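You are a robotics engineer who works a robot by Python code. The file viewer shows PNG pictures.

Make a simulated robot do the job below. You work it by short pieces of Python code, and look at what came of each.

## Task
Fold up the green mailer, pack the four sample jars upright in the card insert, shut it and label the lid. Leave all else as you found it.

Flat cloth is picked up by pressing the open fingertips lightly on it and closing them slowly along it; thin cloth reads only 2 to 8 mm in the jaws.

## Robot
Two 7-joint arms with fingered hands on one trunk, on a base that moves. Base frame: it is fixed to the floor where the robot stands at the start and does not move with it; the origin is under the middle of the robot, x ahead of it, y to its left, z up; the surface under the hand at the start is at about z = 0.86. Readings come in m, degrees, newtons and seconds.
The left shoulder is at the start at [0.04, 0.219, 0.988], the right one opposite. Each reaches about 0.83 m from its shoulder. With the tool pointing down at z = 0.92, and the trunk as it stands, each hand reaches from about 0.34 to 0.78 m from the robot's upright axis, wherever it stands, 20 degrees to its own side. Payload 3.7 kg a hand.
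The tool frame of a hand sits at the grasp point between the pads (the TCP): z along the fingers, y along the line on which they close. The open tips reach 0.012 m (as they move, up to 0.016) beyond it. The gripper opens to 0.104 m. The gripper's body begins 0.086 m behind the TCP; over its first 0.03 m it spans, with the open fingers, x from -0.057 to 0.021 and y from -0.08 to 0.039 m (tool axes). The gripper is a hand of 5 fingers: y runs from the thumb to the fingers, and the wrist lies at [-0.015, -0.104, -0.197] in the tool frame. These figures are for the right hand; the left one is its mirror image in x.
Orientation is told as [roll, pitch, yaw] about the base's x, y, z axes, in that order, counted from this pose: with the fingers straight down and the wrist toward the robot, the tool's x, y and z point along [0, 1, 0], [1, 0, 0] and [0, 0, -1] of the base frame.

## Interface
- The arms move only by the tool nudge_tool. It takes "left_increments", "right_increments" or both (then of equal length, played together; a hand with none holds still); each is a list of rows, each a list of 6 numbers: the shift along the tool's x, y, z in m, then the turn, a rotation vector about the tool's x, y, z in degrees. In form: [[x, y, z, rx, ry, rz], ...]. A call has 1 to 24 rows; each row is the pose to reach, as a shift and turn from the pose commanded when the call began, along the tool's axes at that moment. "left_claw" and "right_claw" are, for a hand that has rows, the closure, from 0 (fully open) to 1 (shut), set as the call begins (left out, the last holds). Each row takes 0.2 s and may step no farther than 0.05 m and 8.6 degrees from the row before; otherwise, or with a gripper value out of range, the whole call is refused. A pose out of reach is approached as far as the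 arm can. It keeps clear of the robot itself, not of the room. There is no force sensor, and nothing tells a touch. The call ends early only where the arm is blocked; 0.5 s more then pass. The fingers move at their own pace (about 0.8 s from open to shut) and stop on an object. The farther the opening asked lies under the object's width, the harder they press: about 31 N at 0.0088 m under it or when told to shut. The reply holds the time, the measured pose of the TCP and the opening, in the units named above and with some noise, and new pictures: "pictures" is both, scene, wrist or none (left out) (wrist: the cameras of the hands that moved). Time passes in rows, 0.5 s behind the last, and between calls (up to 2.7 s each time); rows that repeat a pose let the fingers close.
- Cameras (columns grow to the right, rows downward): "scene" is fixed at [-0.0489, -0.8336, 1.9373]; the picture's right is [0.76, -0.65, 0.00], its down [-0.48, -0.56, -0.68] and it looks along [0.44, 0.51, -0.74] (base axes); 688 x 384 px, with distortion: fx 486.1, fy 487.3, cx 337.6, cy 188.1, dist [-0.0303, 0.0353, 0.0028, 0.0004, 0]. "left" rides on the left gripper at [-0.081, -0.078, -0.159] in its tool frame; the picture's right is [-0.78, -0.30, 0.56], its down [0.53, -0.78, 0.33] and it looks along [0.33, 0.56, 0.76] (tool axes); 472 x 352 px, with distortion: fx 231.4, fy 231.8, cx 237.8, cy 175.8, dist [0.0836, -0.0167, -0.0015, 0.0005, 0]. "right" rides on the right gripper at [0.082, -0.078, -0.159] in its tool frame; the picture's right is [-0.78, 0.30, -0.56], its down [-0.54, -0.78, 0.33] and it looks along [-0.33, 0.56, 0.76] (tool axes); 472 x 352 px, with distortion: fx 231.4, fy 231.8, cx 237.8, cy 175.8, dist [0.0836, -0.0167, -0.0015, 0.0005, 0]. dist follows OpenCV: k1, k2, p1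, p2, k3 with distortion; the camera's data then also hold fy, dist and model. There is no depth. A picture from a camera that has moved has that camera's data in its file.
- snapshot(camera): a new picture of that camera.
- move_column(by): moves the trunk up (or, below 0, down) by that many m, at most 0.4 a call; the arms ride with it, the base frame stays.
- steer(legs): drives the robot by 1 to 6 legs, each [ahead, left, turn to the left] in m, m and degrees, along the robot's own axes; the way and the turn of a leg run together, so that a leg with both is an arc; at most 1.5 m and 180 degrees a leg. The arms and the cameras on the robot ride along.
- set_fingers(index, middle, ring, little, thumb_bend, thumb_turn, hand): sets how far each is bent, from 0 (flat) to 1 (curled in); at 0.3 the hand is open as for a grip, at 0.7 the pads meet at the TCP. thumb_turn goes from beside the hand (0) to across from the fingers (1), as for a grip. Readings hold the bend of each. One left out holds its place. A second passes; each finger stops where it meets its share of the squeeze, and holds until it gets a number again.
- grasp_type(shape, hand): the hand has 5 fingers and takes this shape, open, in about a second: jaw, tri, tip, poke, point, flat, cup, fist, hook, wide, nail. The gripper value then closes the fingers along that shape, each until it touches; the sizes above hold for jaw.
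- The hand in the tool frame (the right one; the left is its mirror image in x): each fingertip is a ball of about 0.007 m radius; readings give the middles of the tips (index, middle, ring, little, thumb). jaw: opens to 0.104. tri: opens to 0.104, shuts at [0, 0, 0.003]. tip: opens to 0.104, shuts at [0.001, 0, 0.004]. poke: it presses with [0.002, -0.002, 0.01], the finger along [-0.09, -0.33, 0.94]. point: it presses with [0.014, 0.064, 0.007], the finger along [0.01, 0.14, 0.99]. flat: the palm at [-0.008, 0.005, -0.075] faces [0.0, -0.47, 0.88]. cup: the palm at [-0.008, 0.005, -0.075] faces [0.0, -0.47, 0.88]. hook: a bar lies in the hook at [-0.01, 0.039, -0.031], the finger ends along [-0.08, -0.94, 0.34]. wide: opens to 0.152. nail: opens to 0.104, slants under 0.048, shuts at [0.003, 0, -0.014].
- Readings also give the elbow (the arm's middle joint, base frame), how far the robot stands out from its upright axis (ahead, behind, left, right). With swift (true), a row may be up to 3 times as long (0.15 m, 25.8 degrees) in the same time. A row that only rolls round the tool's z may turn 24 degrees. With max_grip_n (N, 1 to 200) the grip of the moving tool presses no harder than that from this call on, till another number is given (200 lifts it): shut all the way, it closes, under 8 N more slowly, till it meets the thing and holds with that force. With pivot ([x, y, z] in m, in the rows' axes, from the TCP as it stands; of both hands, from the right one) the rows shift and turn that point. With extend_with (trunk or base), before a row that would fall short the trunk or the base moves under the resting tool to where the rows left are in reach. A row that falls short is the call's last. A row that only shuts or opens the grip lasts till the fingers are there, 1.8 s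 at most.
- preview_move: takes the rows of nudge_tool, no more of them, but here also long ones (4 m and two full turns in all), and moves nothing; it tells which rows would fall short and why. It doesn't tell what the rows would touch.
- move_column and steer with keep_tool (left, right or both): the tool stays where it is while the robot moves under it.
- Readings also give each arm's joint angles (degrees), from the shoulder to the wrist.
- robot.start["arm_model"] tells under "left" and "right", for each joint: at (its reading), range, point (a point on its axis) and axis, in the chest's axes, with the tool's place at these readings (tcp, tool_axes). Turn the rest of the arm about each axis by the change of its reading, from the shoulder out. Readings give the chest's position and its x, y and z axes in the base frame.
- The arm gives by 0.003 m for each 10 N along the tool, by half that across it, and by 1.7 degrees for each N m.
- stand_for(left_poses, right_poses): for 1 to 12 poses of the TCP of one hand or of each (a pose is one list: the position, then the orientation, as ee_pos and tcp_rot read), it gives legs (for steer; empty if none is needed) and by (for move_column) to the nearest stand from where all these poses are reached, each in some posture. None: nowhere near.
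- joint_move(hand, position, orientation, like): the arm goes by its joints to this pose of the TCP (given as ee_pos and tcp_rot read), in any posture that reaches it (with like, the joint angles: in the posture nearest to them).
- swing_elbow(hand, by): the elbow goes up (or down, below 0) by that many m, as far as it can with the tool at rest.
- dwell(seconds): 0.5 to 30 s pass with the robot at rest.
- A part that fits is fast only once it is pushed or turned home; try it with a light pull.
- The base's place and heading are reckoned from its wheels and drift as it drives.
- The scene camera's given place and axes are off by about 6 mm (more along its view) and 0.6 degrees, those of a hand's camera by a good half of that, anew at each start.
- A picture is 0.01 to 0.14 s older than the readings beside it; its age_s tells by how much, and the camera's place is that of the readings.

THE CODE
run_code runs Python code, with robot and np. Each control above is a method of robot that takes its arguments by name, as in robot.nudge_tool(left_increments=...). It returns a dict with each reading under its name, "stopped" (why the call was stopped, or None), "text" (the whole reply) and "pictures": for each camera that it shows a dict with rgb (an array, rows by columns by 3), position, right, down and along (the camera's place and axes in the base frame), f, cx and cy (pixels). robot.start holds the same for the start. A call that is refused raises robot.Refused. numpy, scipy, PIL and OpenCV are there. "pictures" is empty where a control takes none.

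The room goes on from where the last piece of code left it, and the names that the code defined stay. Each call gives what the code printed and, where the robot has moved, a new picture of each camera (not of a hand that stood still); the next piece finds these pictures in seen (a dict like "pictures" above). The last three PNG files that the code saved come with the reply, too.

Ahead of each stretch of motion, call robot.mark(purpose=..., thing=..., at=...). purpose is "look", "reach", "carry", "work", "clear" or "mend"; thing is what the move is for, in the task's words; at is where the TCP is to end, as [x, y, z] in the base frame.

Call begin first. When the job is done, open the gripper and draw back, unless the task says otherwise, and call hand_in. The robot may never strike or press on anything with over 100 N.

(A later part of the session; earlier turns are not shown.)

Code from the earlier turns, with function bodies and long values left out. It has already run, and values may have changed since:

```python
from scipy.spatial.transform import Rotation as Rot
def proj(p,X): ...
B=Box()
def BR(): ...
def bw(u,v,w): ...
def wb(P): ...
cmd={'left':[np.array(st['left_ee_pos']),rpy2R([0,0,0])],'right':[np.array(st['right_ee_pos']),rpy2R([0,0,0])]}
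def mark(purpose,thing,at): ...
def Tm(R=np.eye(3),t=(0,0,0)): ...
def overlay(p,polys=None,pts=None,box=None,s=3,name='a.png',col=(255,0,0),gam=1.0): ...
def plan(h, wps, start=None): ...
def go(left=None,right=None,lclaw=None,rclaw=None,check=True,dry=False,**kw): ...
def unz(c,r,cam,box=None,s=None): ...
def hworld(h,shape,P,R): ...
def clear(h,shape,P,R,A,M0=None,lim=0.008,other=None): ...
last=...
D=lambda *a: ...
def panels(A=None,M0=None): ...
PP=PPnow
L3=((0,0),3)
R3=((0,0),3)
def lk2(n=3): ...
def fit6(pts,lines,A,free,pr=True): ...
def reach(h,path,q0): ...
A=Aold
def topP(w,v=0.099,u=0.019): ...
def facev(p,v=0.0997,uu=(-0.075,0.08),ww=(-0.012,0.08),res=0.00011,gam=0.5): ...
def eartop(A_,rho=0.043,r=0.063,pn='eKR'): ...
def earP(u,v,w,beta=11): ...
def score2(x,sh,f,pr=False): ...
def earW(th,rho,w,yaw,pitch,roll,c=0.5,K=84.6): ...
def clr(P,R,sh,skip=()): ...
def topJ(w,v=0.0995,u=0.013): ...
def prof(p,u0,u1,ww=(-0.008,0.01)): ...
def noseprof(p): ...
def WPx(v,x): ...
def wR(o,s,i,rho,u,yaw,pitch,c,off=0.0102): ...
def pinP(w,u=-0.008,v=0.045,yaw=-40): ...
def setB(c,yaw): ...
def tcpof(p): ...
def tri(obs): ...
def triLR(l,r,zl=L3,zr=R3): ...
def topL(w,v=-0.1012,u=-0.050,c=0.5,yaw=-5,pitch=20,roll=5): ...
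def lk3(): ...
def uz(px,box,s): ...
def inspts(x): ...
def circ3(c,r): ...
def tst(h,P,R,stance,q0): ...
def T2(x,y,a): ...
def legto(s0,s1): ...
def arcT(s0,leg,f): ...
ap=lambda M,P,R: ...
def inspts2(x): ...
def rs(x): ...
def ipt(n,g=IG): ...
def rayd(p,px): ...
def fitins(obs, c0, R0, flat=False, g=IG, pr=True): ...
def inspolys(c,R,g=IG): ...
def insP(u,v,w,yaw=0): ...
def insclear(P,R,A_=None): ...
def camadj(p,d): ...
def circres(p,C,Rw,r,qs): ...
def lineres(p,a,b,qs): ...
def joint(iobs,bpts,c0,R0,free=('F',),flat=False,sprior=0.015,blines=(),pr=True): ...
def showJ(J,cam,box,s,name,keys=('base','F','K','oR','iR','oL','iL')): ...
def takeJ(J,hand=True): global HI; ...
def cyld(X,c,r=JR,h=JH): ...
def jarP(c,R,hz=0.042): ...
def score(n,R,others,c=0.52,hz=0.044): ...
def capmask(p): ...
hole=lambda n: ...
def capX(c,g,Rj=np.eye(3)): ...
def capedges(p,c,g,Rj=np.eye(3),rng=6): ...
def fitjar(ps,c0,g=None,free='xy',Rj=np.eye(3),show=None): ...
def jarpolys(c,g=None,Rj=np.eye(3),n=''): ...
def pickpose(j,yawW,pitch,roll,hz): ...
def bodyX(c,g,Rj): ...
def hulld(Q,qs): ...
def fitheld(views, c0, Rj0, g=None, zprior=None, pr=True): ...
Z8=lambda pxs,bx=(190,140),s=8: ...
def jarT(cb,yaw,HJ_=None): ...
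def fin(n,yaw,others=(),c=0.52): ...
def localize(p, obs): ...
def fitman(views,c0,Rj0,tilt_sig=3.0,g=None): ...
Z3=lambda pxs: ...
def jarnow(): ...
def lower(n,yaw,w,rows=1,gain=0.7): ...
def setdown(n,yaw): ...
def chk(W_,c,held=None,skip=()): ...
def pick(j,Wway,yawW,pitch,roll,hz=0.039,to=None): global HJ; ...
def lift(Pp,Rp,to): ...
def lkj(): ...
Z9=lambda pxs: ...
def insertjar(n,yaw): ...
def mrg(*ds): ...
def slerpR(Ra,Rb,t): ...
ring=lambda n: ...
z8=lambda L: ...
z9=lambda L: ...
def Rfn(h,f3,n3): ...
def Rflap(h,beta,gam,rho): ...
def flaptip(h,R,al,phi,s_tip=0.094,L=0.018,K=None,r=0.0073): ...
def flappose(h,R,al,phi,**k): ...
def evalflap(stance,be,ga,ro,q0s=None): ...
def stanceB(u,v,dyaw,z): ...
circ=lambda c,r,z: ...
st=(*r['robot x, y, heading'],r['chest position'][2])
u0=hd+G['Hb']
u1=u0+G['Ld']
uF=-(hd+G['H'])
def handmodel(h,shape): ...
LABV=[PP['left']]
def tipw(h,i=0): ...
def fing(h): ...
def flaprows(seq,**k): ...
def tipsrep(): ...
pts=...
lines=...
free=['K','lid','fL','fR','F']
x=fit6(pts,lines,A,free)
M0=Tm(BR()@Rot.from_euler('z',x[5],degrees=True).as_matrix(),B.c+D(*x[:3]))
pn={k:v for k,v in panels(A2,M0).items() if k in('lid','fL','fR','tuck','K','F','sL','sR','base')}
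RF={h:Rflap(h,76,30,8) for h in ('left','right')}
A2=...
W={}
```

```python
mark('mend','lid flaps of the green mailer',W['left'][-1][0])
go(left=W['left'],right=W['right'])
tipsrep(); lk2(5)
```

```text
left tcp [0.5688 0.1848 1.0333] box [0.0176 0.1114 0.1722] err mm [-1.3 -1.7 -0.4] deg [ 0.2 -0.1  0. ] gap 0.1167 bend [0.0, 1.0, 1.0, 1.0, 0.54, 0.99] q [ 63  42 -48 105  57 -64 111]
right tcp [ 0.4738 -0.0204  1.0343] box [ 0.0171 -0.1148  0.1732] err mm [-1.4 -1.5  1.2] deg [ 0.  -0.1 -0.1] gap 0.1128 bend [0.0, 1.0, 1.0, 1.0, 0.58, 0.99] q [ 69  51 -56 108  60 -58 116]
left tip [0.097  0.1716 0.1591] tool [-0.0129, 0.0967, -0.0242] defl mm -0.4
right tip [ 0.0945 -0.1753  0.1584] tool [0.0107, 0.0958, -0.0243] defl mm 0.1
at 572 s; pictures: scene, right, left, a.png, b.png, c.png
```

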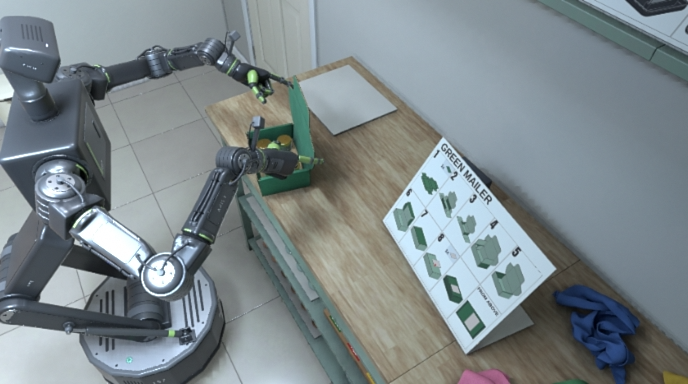

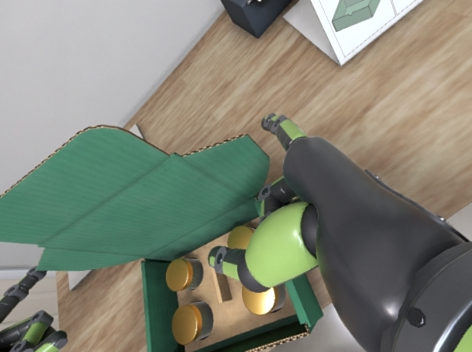

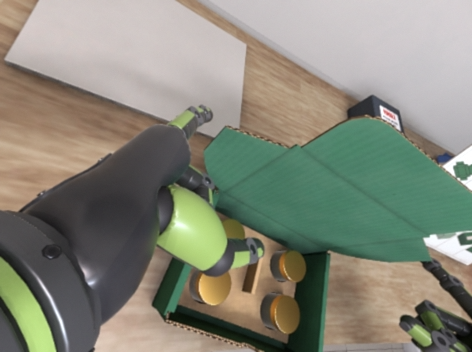

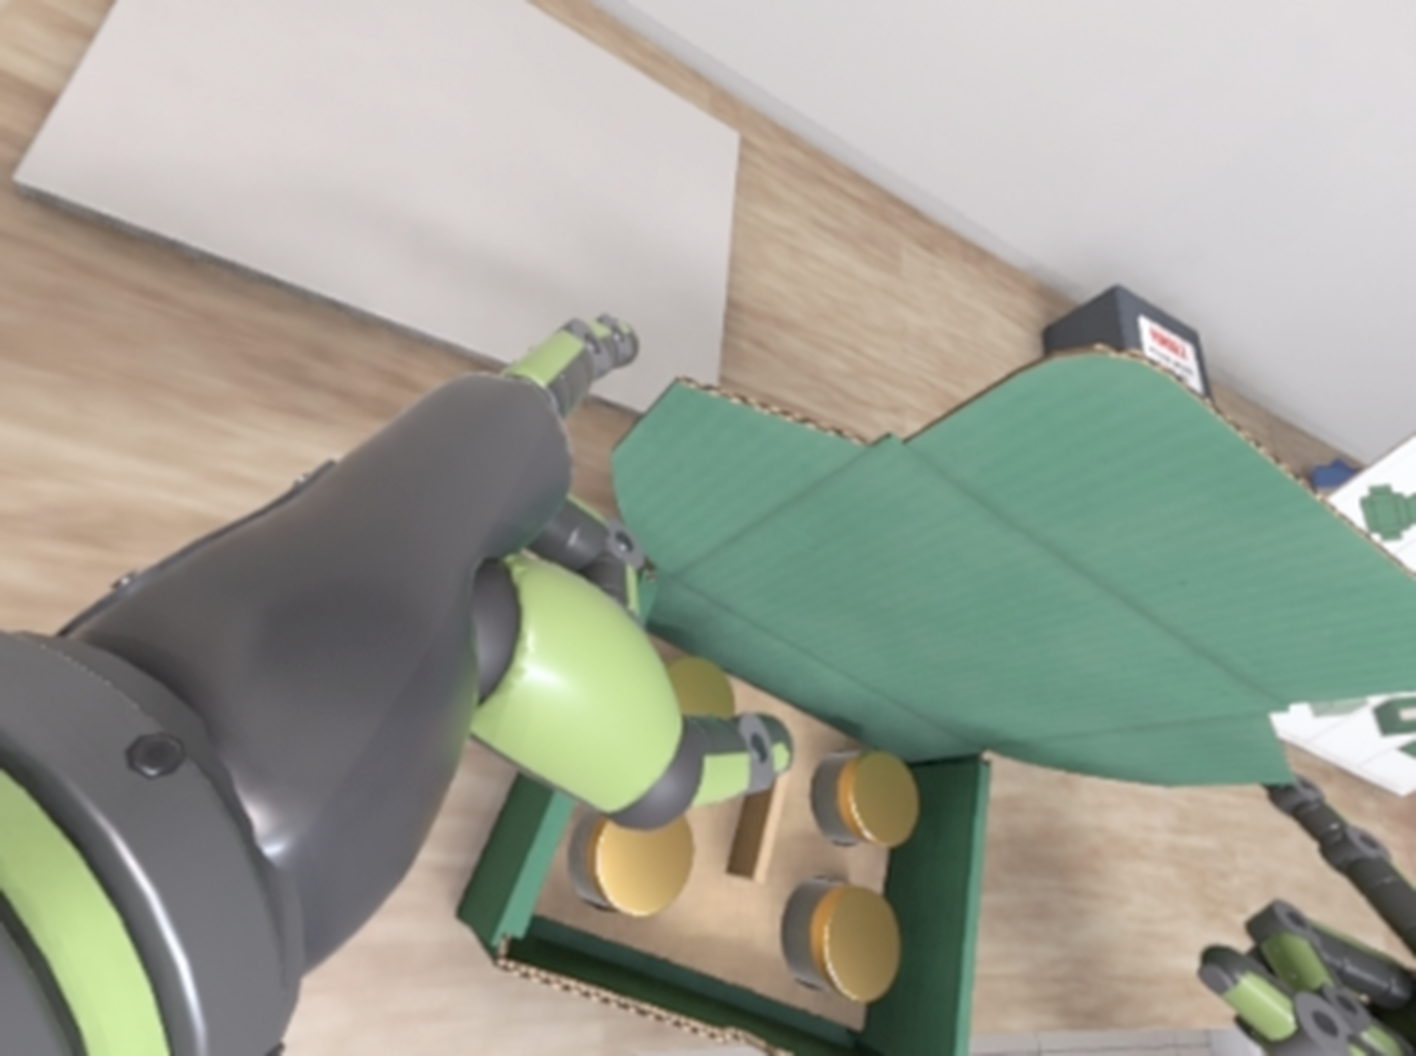

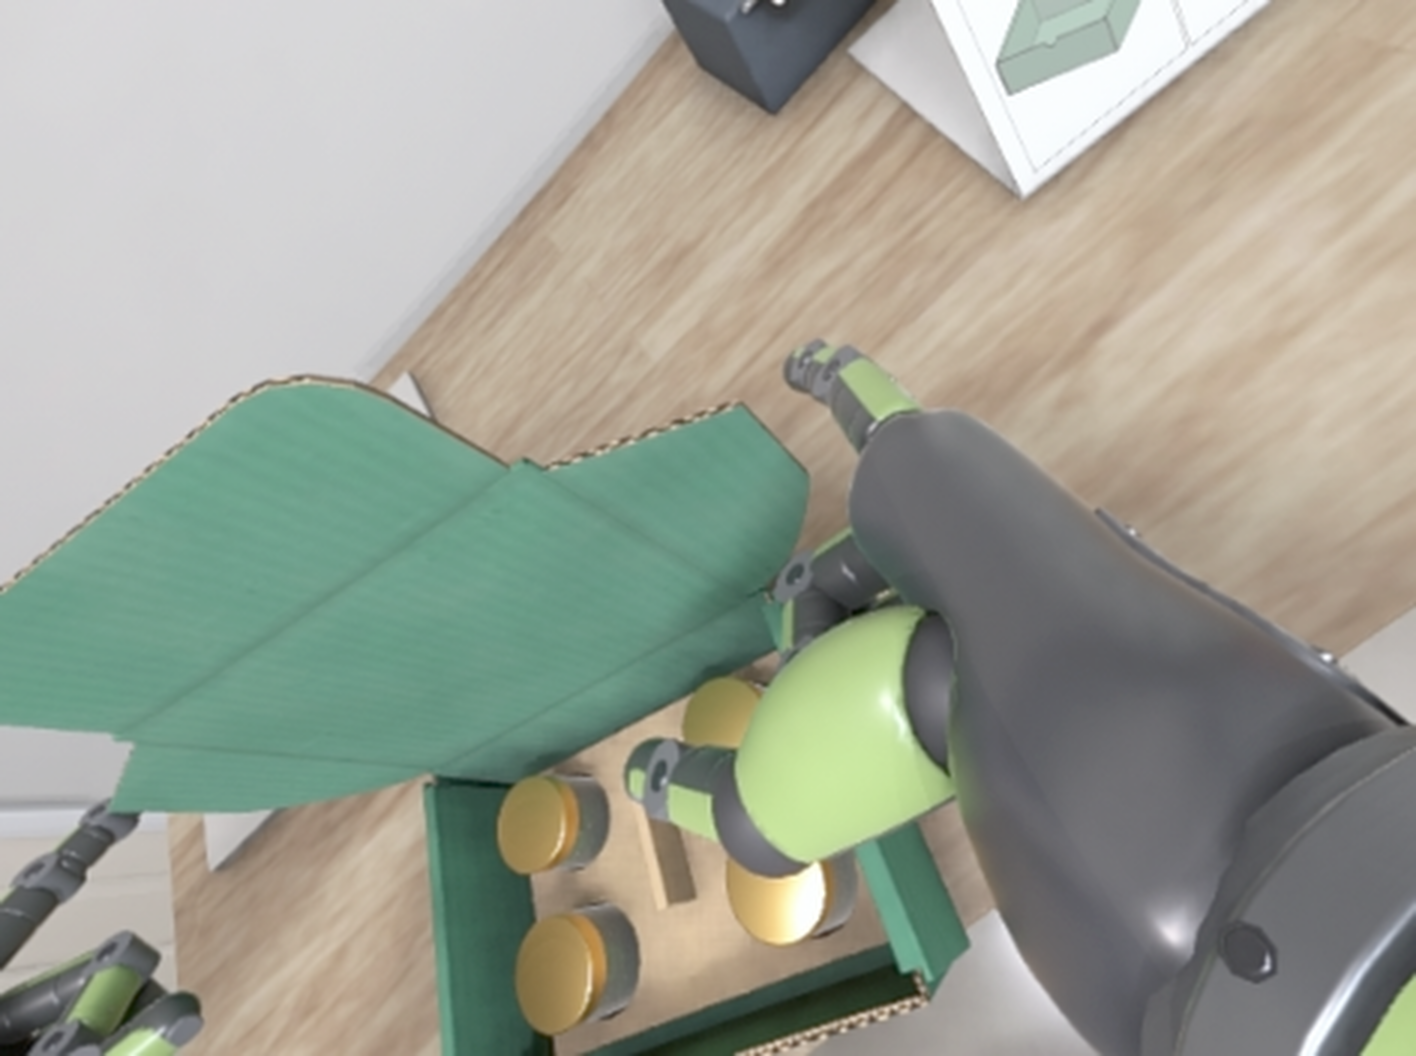

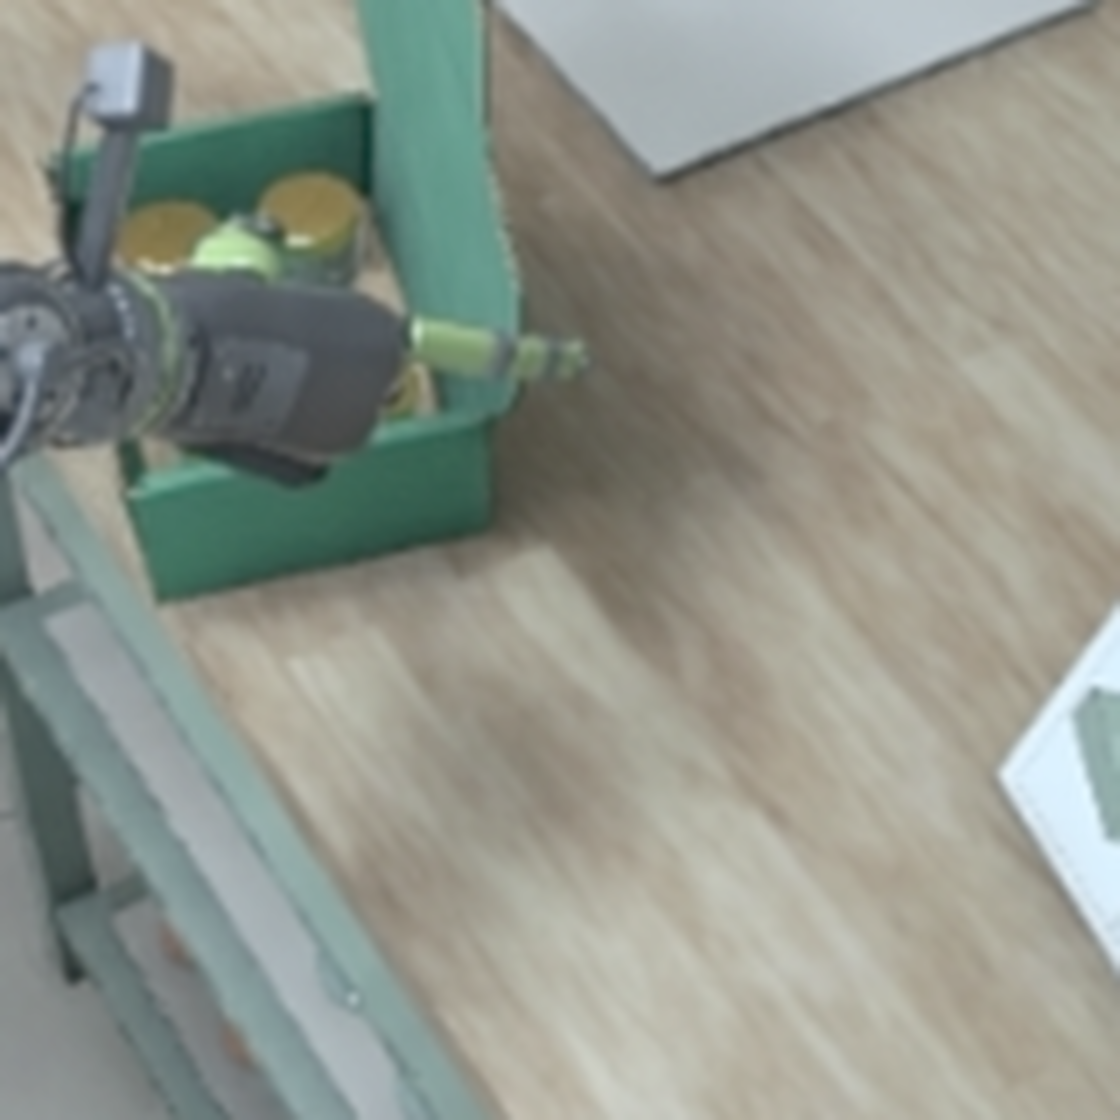

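```python
LABV+= [PP['left']]; LABR=[PP['right']]
pts=[('left','lid',u1,0.0965,-0.0015,(890,436),L3),('left','fL',u0+0.1125,0.156,-0.0015,(681,381),L3),('left','fL',u0+0.059,0.156,-0.0015,(612,455),L3),('left','lid',u1,-0.0965,0,(1270,716),L3),('left','fR',u0+0.1125,-0.156,0,(1294,782),L3),
('left','F',uF,0.1037,-0.0015,(500,962),L3),('left','lid',u0,0.0965,0,(672,578),L3),('left','lid',u0,-0.0965,0,(972,748),L3),('left','base',-0.0715,0.1092,-0.003,(457,915),L3),
('right','lid',u1,-0.0965,-0.0015,(523,461),R3),('right','fR',u0+0.1125,-0.156,-0.0015,(740,404),R3),('right','fR',u0+0.059,-0.156,-0.0015,(808,475),R3),('right','lid',u1,0.0965,0,(114,738),R3),('right','fL',u0+0.1125,0.156,0,(110,809),R3),
('right','F',uF,-0.1037,-0.0015,(922,1000),R3),('right','lid',u0,0.0965,0,(448,768),R3),('right','lid',u0,-0.0965,0,(748,596),R3),('right','base',-0.0715,-0.1092,-0.003,(970,943),R3)]
free=['K','lid','fL','fR','F']; x=fit6(pts,[],A,free)
for nm,a,b in (('lidL',(890,436),(114,738)),('lidR',(1270,716),(523,461)),('flapL',(681,381),(110,809)),('flapR',(1294,782),(740,404))):
    r_=triLR(unz(*a,'left',*L3),unz(*b,'right',*R3)); print(nm,r_)
```

```text
d(uvw) [-1.3  1.   4.6] rot [0.05 2.85 0.1 ] {'K': np.float64(86.9), 'lid': np.float64(3.0), 'fL': np.float64(3.1), 'fR': np.float64(1.3), 'F': np.float64(82.5)} [1.4 2.8 2.1 5.8 1.9 1.8 1.3 1.9 1.1 3.7 2.3 2.8 4.1 2.7 0.2 1.2 1.7 0.6] []
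lidL (array([0.6807082 , 0.15831097, 1.11117072]), [144.6, 144.6])
lidR (array([0.6730185 , 0.1197732 , 1.09475353]), [157.9, 157.9])
flapL (array([0.6637645 , 0.16333076, 1.12108634]), [145.0, 145.0])
flapR (array([0.65545832, 0.10909465, 1.09474357]), [165.2, 165.2])
at 572 s; pictures: none, as the robot has not moved
```

```python
for nm,a,b in (('lidL',(890,436),(114,738)),('lidR',(1270,716),(523,461)),('flapL',(681,381),(110,809)),('flapR',(1294,782),(740,404)),('hingeL',(672,578),(448,768)),('hingeR',(972,748),(748,596))):
    r_=triLR(a,b); print(nm,np.round(wb(r_[0]),4),r_[1])
for c in ('left','right'):
    print(c,[np.round((proj(PP[c],tipw(h))+0.5)*3-0.5) for h in ('left','right')], np.round(wb(np.array(PP[c]['position'])),3))
tp_=[tipw(h,i) for h in ('left','right') for i in (0,4)]
overlay(PP['left'],{},tp_,box=(380,220,472,352),s=8,name='a.png',gam=0.6); overlay(PP['right'],{},tp_,box=(0,230,92,352),s=8,name='b.png',gam=0.6)
pn={k:v for k,v in panels(A).items() if k in('lid','fL','fR','tuck','K','F','oR')}
overlay(PP['scene'],pn,tp_,box=(230,55,350,200),s=8,name='c.png',gam=0.7)
```

```text
lidL [0.0822 0.0979 0.2085] [1.7, 1.7]
lidR [ 0.082  -0.0936  0.2052] [4.4, 4.4]
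flapL [0.0786 0.1548 0.1811] [1.4, 1.4]
flapR [ 0.0793 -0.1532  0.1804] [1.8, 1.8]
hingeL [0.0742 0.0961 0.0671] [0.3, 0.3]
hingeR [ 0.0743 -0.0946  0.0687] [2.5, 2.5]
left [array([627., 340.]), array([1264.,  764.])] [-0.055  0.191  0.339]
right [array([155., 783.]), array([817., 368.])] [-0.048 -0.191  0.341]
at 572 s; pictures: a.png, b.png, c.png
```

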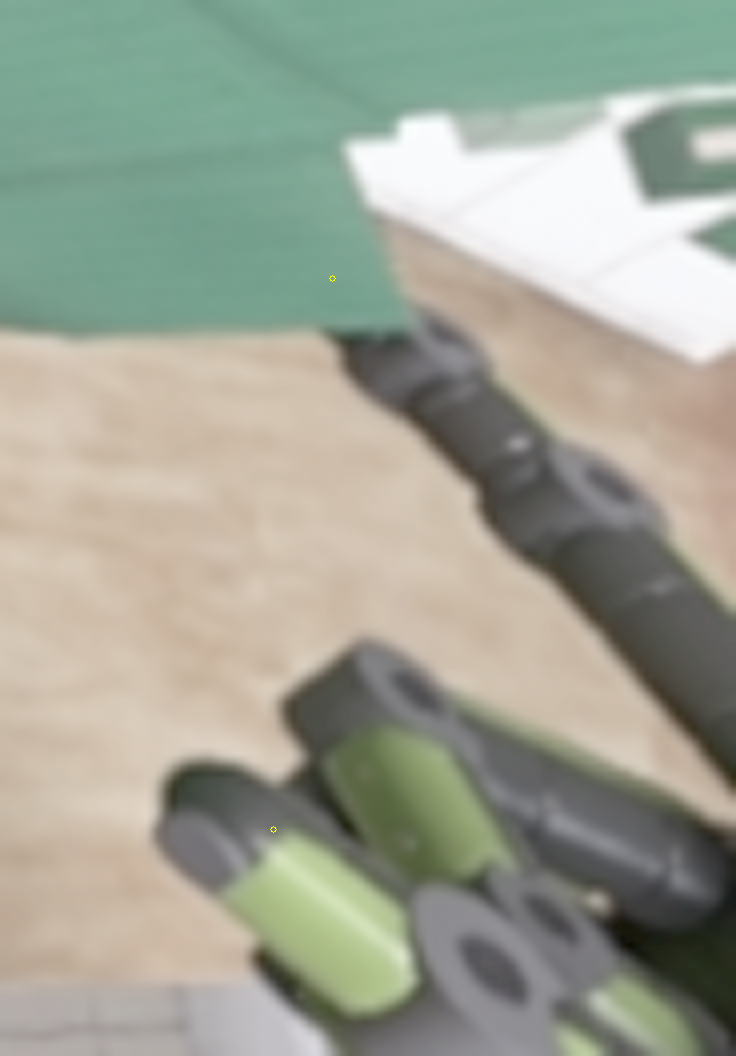

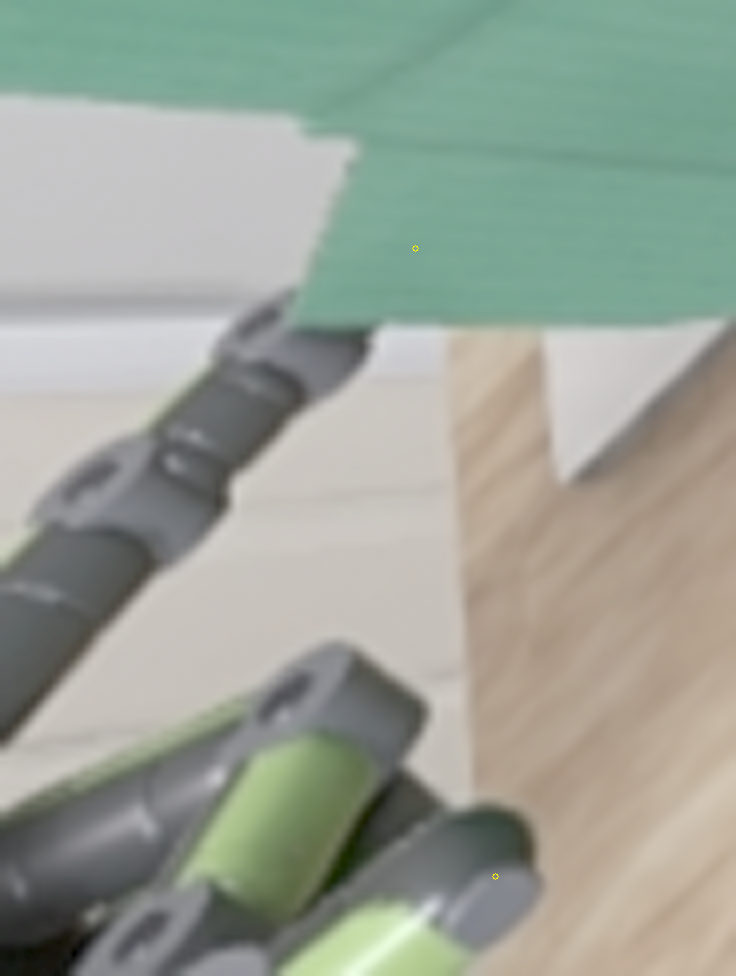

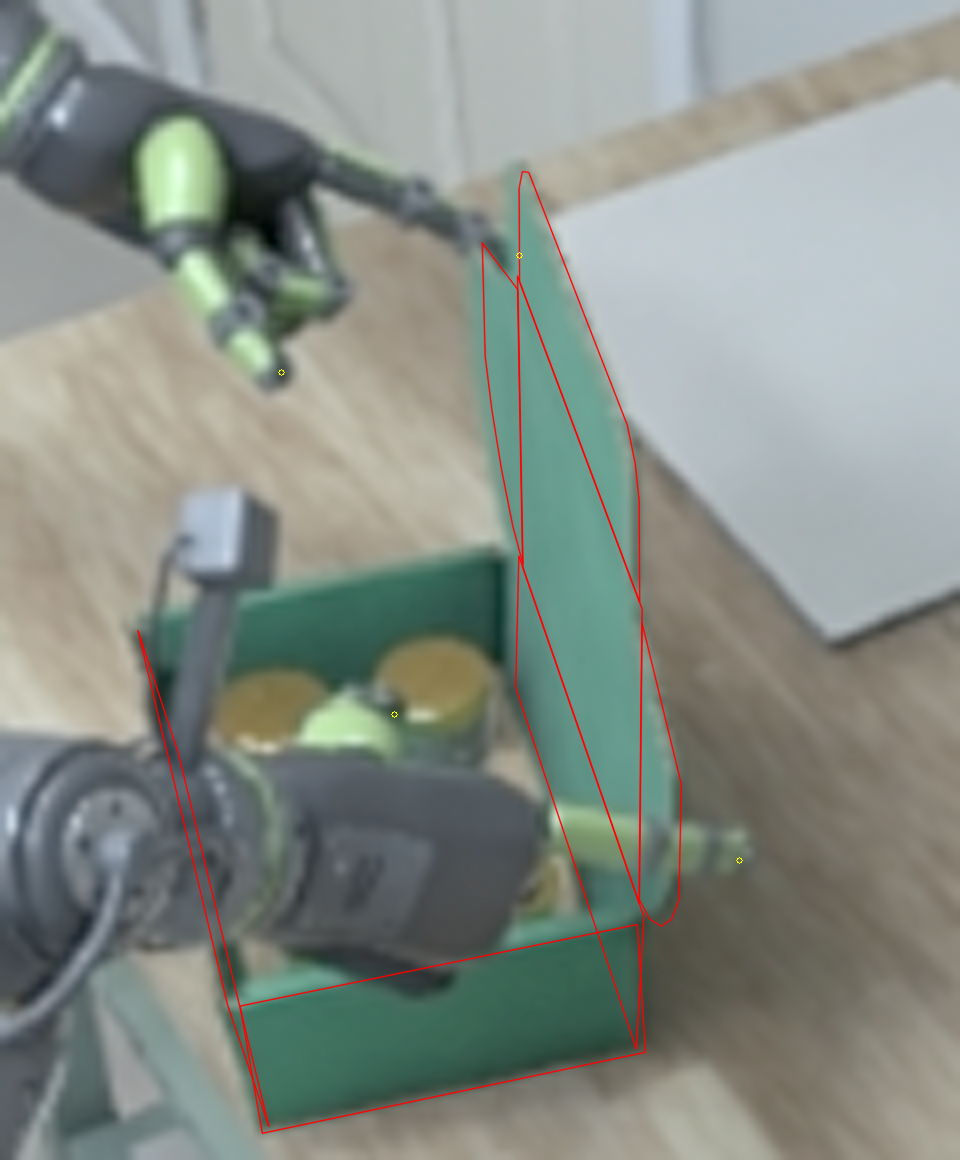

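```python
B.c=B.c+D(-0.002,0.001,0); A.update(K=86,lid=1,fL=1,fR=1)
T0={h:flaptip(h,RF[h],0,93,L=0.009,s_tip=0.094) for h in RF}; print({h:np.round(wb(v),4) for h,v in T0.items()})
def offrows(seq,n=1): return {h:[(T0[h]+D(-ef/1000,-s*o/1000,0)-RF[h]@fing(h)[0],RF[h],n) for o,ef in seq] for h,s in (('left',1),('right',-1))}
W=offrows([(-4,0),(0,0),(3,1),(6,4),(8,7),(10,10),(11,13),(12,17),(13,21)])
mark('work','lid flaps of the green mailer',flappose('left',RF['left'],97,37)[0])
go(left=W['left'],right=W['right'])
tipsrep(); lk2(1)
```

```text
{'left': array([0.0913, 0.1624, 0.1603]), 'right': array([ 0.0913, -0.1624,  0.1603])}
left tcp [0.5341 0.1785 1.0368] box [-0.0093  0.0901  0.1757] err mm [-1.2  0.9  0.8] deg [ 0.2 -0.1  0.7] gap 0.1131 bend [0.03, 1.0, 1.0, 1.0, 0.58, 0.99] q [ 64  43 -49 112  54 -68 119]
right tcp [0.4574 0.0128 1.0379] box [-0.0097 -0.0925  0.1768] err mm [-1.3 -3.   2.5] deg [-0.1 -0.2 -0.8] gap 0.1117 bend [0.01, 1.0, 1.0, 1.0, 0.58, 0.99] q [ 69  50 -56 115  56 -63 124]
left tip [0.0663 0.1485 0.1633] tool [-0.0127, 0.0927, -0.0229] defl mm 3.1
right tip [ 0.0674 -0.1519  0.1633] tool [0.0123, 0.0948, -0.0229] defl mm 1.8
at 576 s; pictures: scene, right, left, a.png, b.png, c.png
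```

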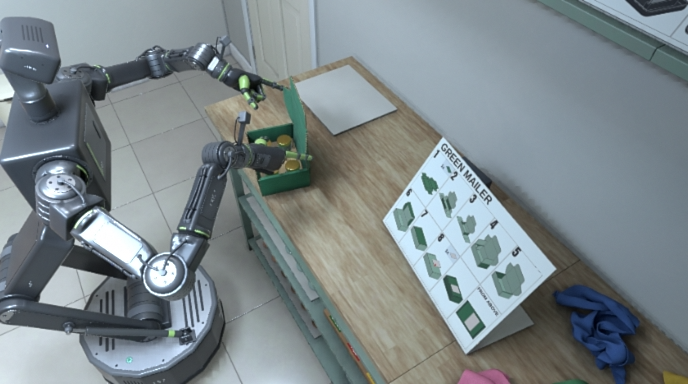

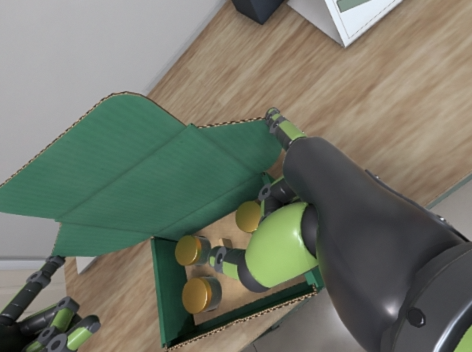

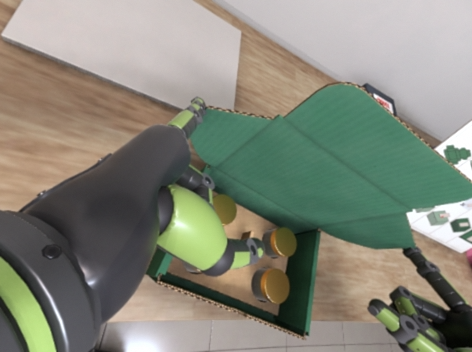

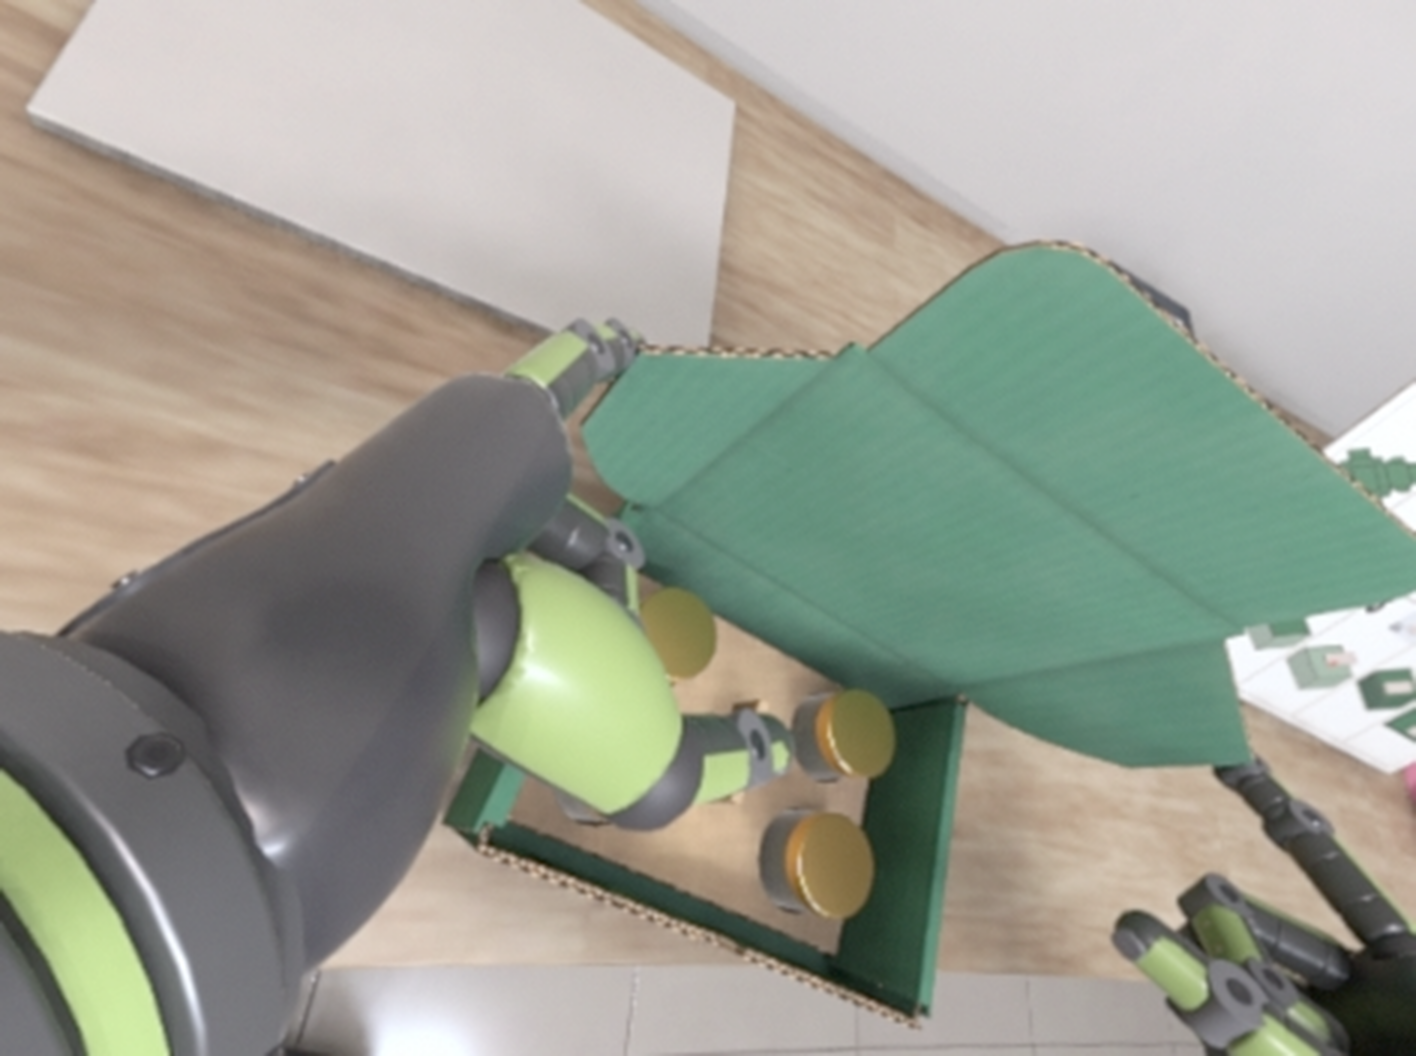

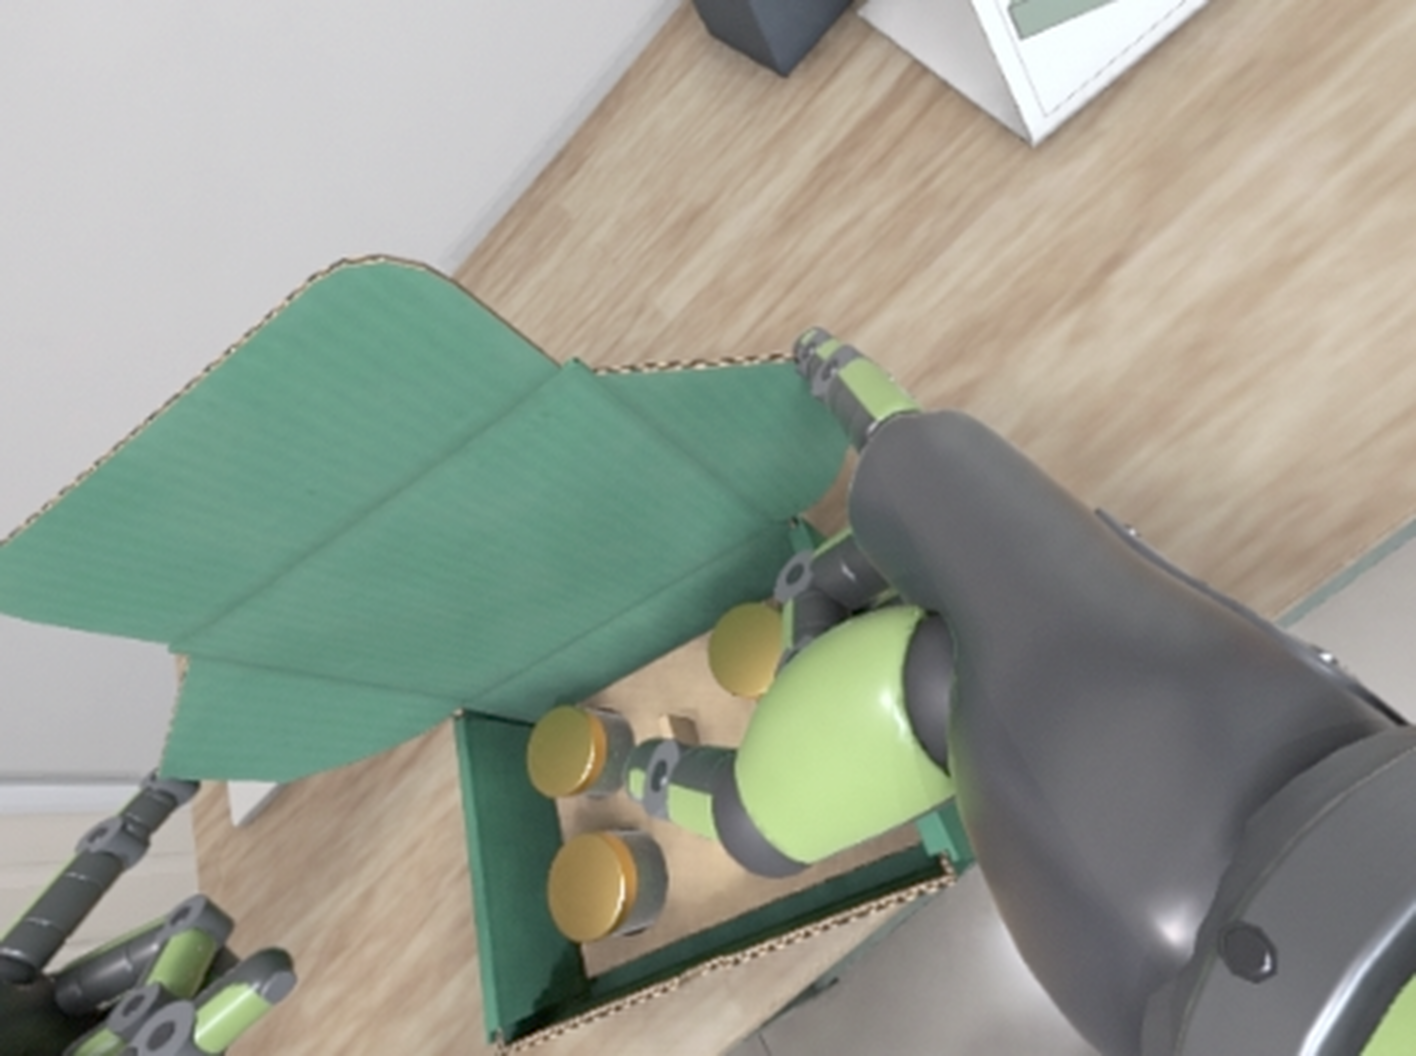

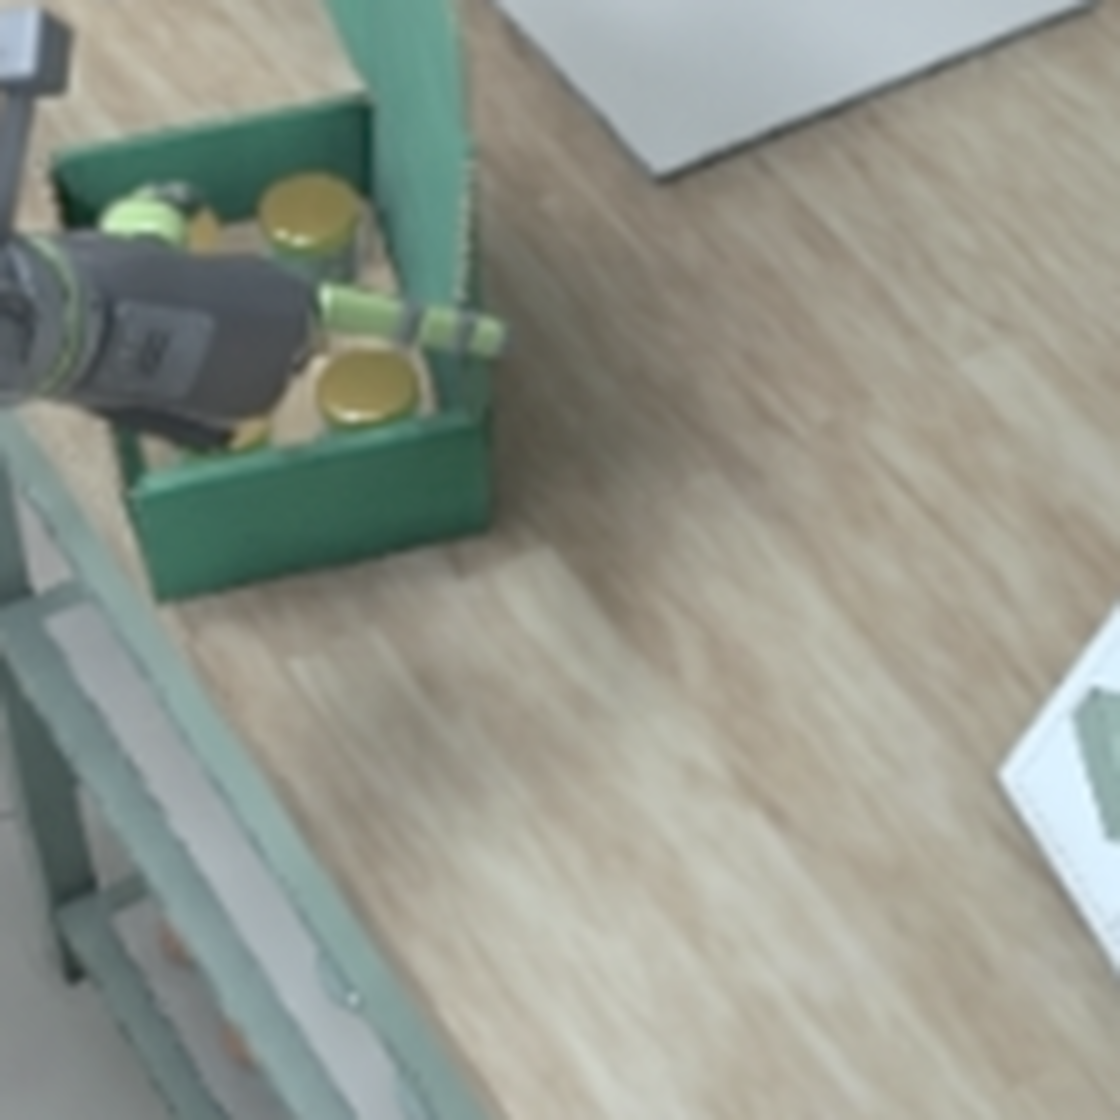

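```python
def trirep(L):
    o={}
    for nm,a,b in L:
        r_=triLR(a,b); o[nm]=wb(r_[0]); print(nm,np.round(o[nm],4),r_[1])
    return o
o=trirep((('lidL',(853,344),(168,650)),('lidR',(1247,629),(577,360)),('flapL',(640,350),(160,777)),('flapR',(1249,763),(797,358)),('lowL',(582,427),(290,781)),('hingeL',(655,506),(476,701)),('hingeR',(950,686),(775,521))))
pts=[('left','lid',u1,0.0965,-0.0015,(853,344),L3),('left','fL',u0+0.1125,0.156,-0.0015,(640,350),L3),('left','fL',u0+0.059,0.156,-0.0015,(582,427),L3),('left','fR',u0+0.1125,-0.156,0,(1249,763),L3),('left','fR',u0+0.059,-0.156,0,(1125,766),L3),
('left','F',uF,0.1037,-0.0015,(480,845),L3),('left','F',uF,-0.1037,-0.0015,(920,1022),L3),('left','lid',u0,0.0965,0,(655,506),L3),('left','lid',u0,-0.0965,0,(950,686),L3),('left','base',-0.0715,0.1092,-0.003,(445,822),L3),
('right','lid',u1,-0.0965,-0.0015,(577,360),R3),('right','fR',u0+0.1125,-0.156,-0.0015,(797,358),R3),('right','lid',u1,0.0965,0,(168,650),R3),('right','fL',u0+0.1125,0.156,0,(160,777),R3),
('right','F',uF,-0.1037,-0.0015,(953,876),R3),('right','F',uF,0.1037,-0.0015,(502,1048),R3),('right','lid',u0,0.0965,0,(476,701),R3),('right','lid',u0,-0.0965,0,(775,521),R3)]
x=fit6(pts,[],A,free)
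```

```text
lidL [0.0798 0.0953 0.2099] [2.2, 2.2]
lidR [ 0.0799 -0.0976  0.2102] [0.9, 0.9]
flapL [0.0548 0.1476 0.1823] [2.2, 2.2]
flapR [ 0.0541 -0.1515  0.1817] [4.0, 4.0]
lowL [0.0531 0.147  0.1321] [1.9, 1.9]
hingeL [0.0761 0.0947 0.0688] [0.8, 0.8]
hingeR [ 0.0752 -0.0974  0.0704] [2.7, 2.7]
d(uvw) [-1.2 -1.3  4.1] rot [-0.18  0.73 -0.05] {'K': np.float64(84.0), 'lid': np.float64(4.8), 'fL': np.float64(28.4), 'fR': np.float64(27.8), 'F': np.float64(85.9)} [3.3 1.7 1.3 3.7 0.8 2.3 1.7 1.  2.  1.7 0.9 4.3 3.6 3.8 1.3 2.3 0.6 1.6] []
at 576 s; pictures: none, as the robot has not moved
```

```python
B.c=B.c+D(0,-0.0015,0); A.update(K=85.5,lid=2.5,fL=28,fR=28)
def flaprows2(seq,L=0.0135,s_tip=0.094,K=None):
    return {h:[(flaptip(h,RF[h],al,ph,L=L,s_tip=s_tip,K=K)+D(du/1000,-s*o/1000,0)-RF[h]@fing(h)[0],RF[h],1) for al,ph,o,du in seq] for h,s in (('left',1),('right',-1))}
w0=flaprows2([(28,92,5,0)]); print([np.round(wb(w0[h][0][0])-wb(cmd[h][0]),4) for h in w0])
seq=[(al,92-7*(al-28)/69,5,0) for al in np.linspace(28,97,12)[1:]]
W=flaprows2(seq)
go(left=W['left'],right=W['right'])
tipsrep(); lk2(1)
```

```text
[array([-0.0036, -0.0016,  0.001 ]), array([-0.0036, -0.0014,  0.001 ])]
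left tcp [0.4656 0.148  1.0325] box [-0.0588  0.0353  0.1714] err mm [-1.8  0.8  0.3] deg [ 0.2 -0.1  0.2] gap 0.1204 bend [0.0, 1.0, 1.0, 1.0, 0.52, 0.99] q [ 63  37 -52 122  45 -76 130]
right tcp [0.4349 0.0845 1.0333] box [-0.0601 -0.0352  0.1722] err mm [-2.8 -0.6  1.6] deg [ 0.  -0.1 -0.3] gap 0.121 bend [0.0, 1.0, 1.0, 1.0, 0.58, 0.99] q [ 69  45 -59 125  48 -71 136]
left tip [0.0178 0.1025 0.1546] tool [-0.0068, 0.0989, -0.0289] defl mm -5.4
right tip [ 0.019  -0.1067  0.1559] tool [0.0076, 0.1027, -0.0322] defl mm -10.4
at 579 s; pictures: scene, right, left, a.png, b.png, c.png
```

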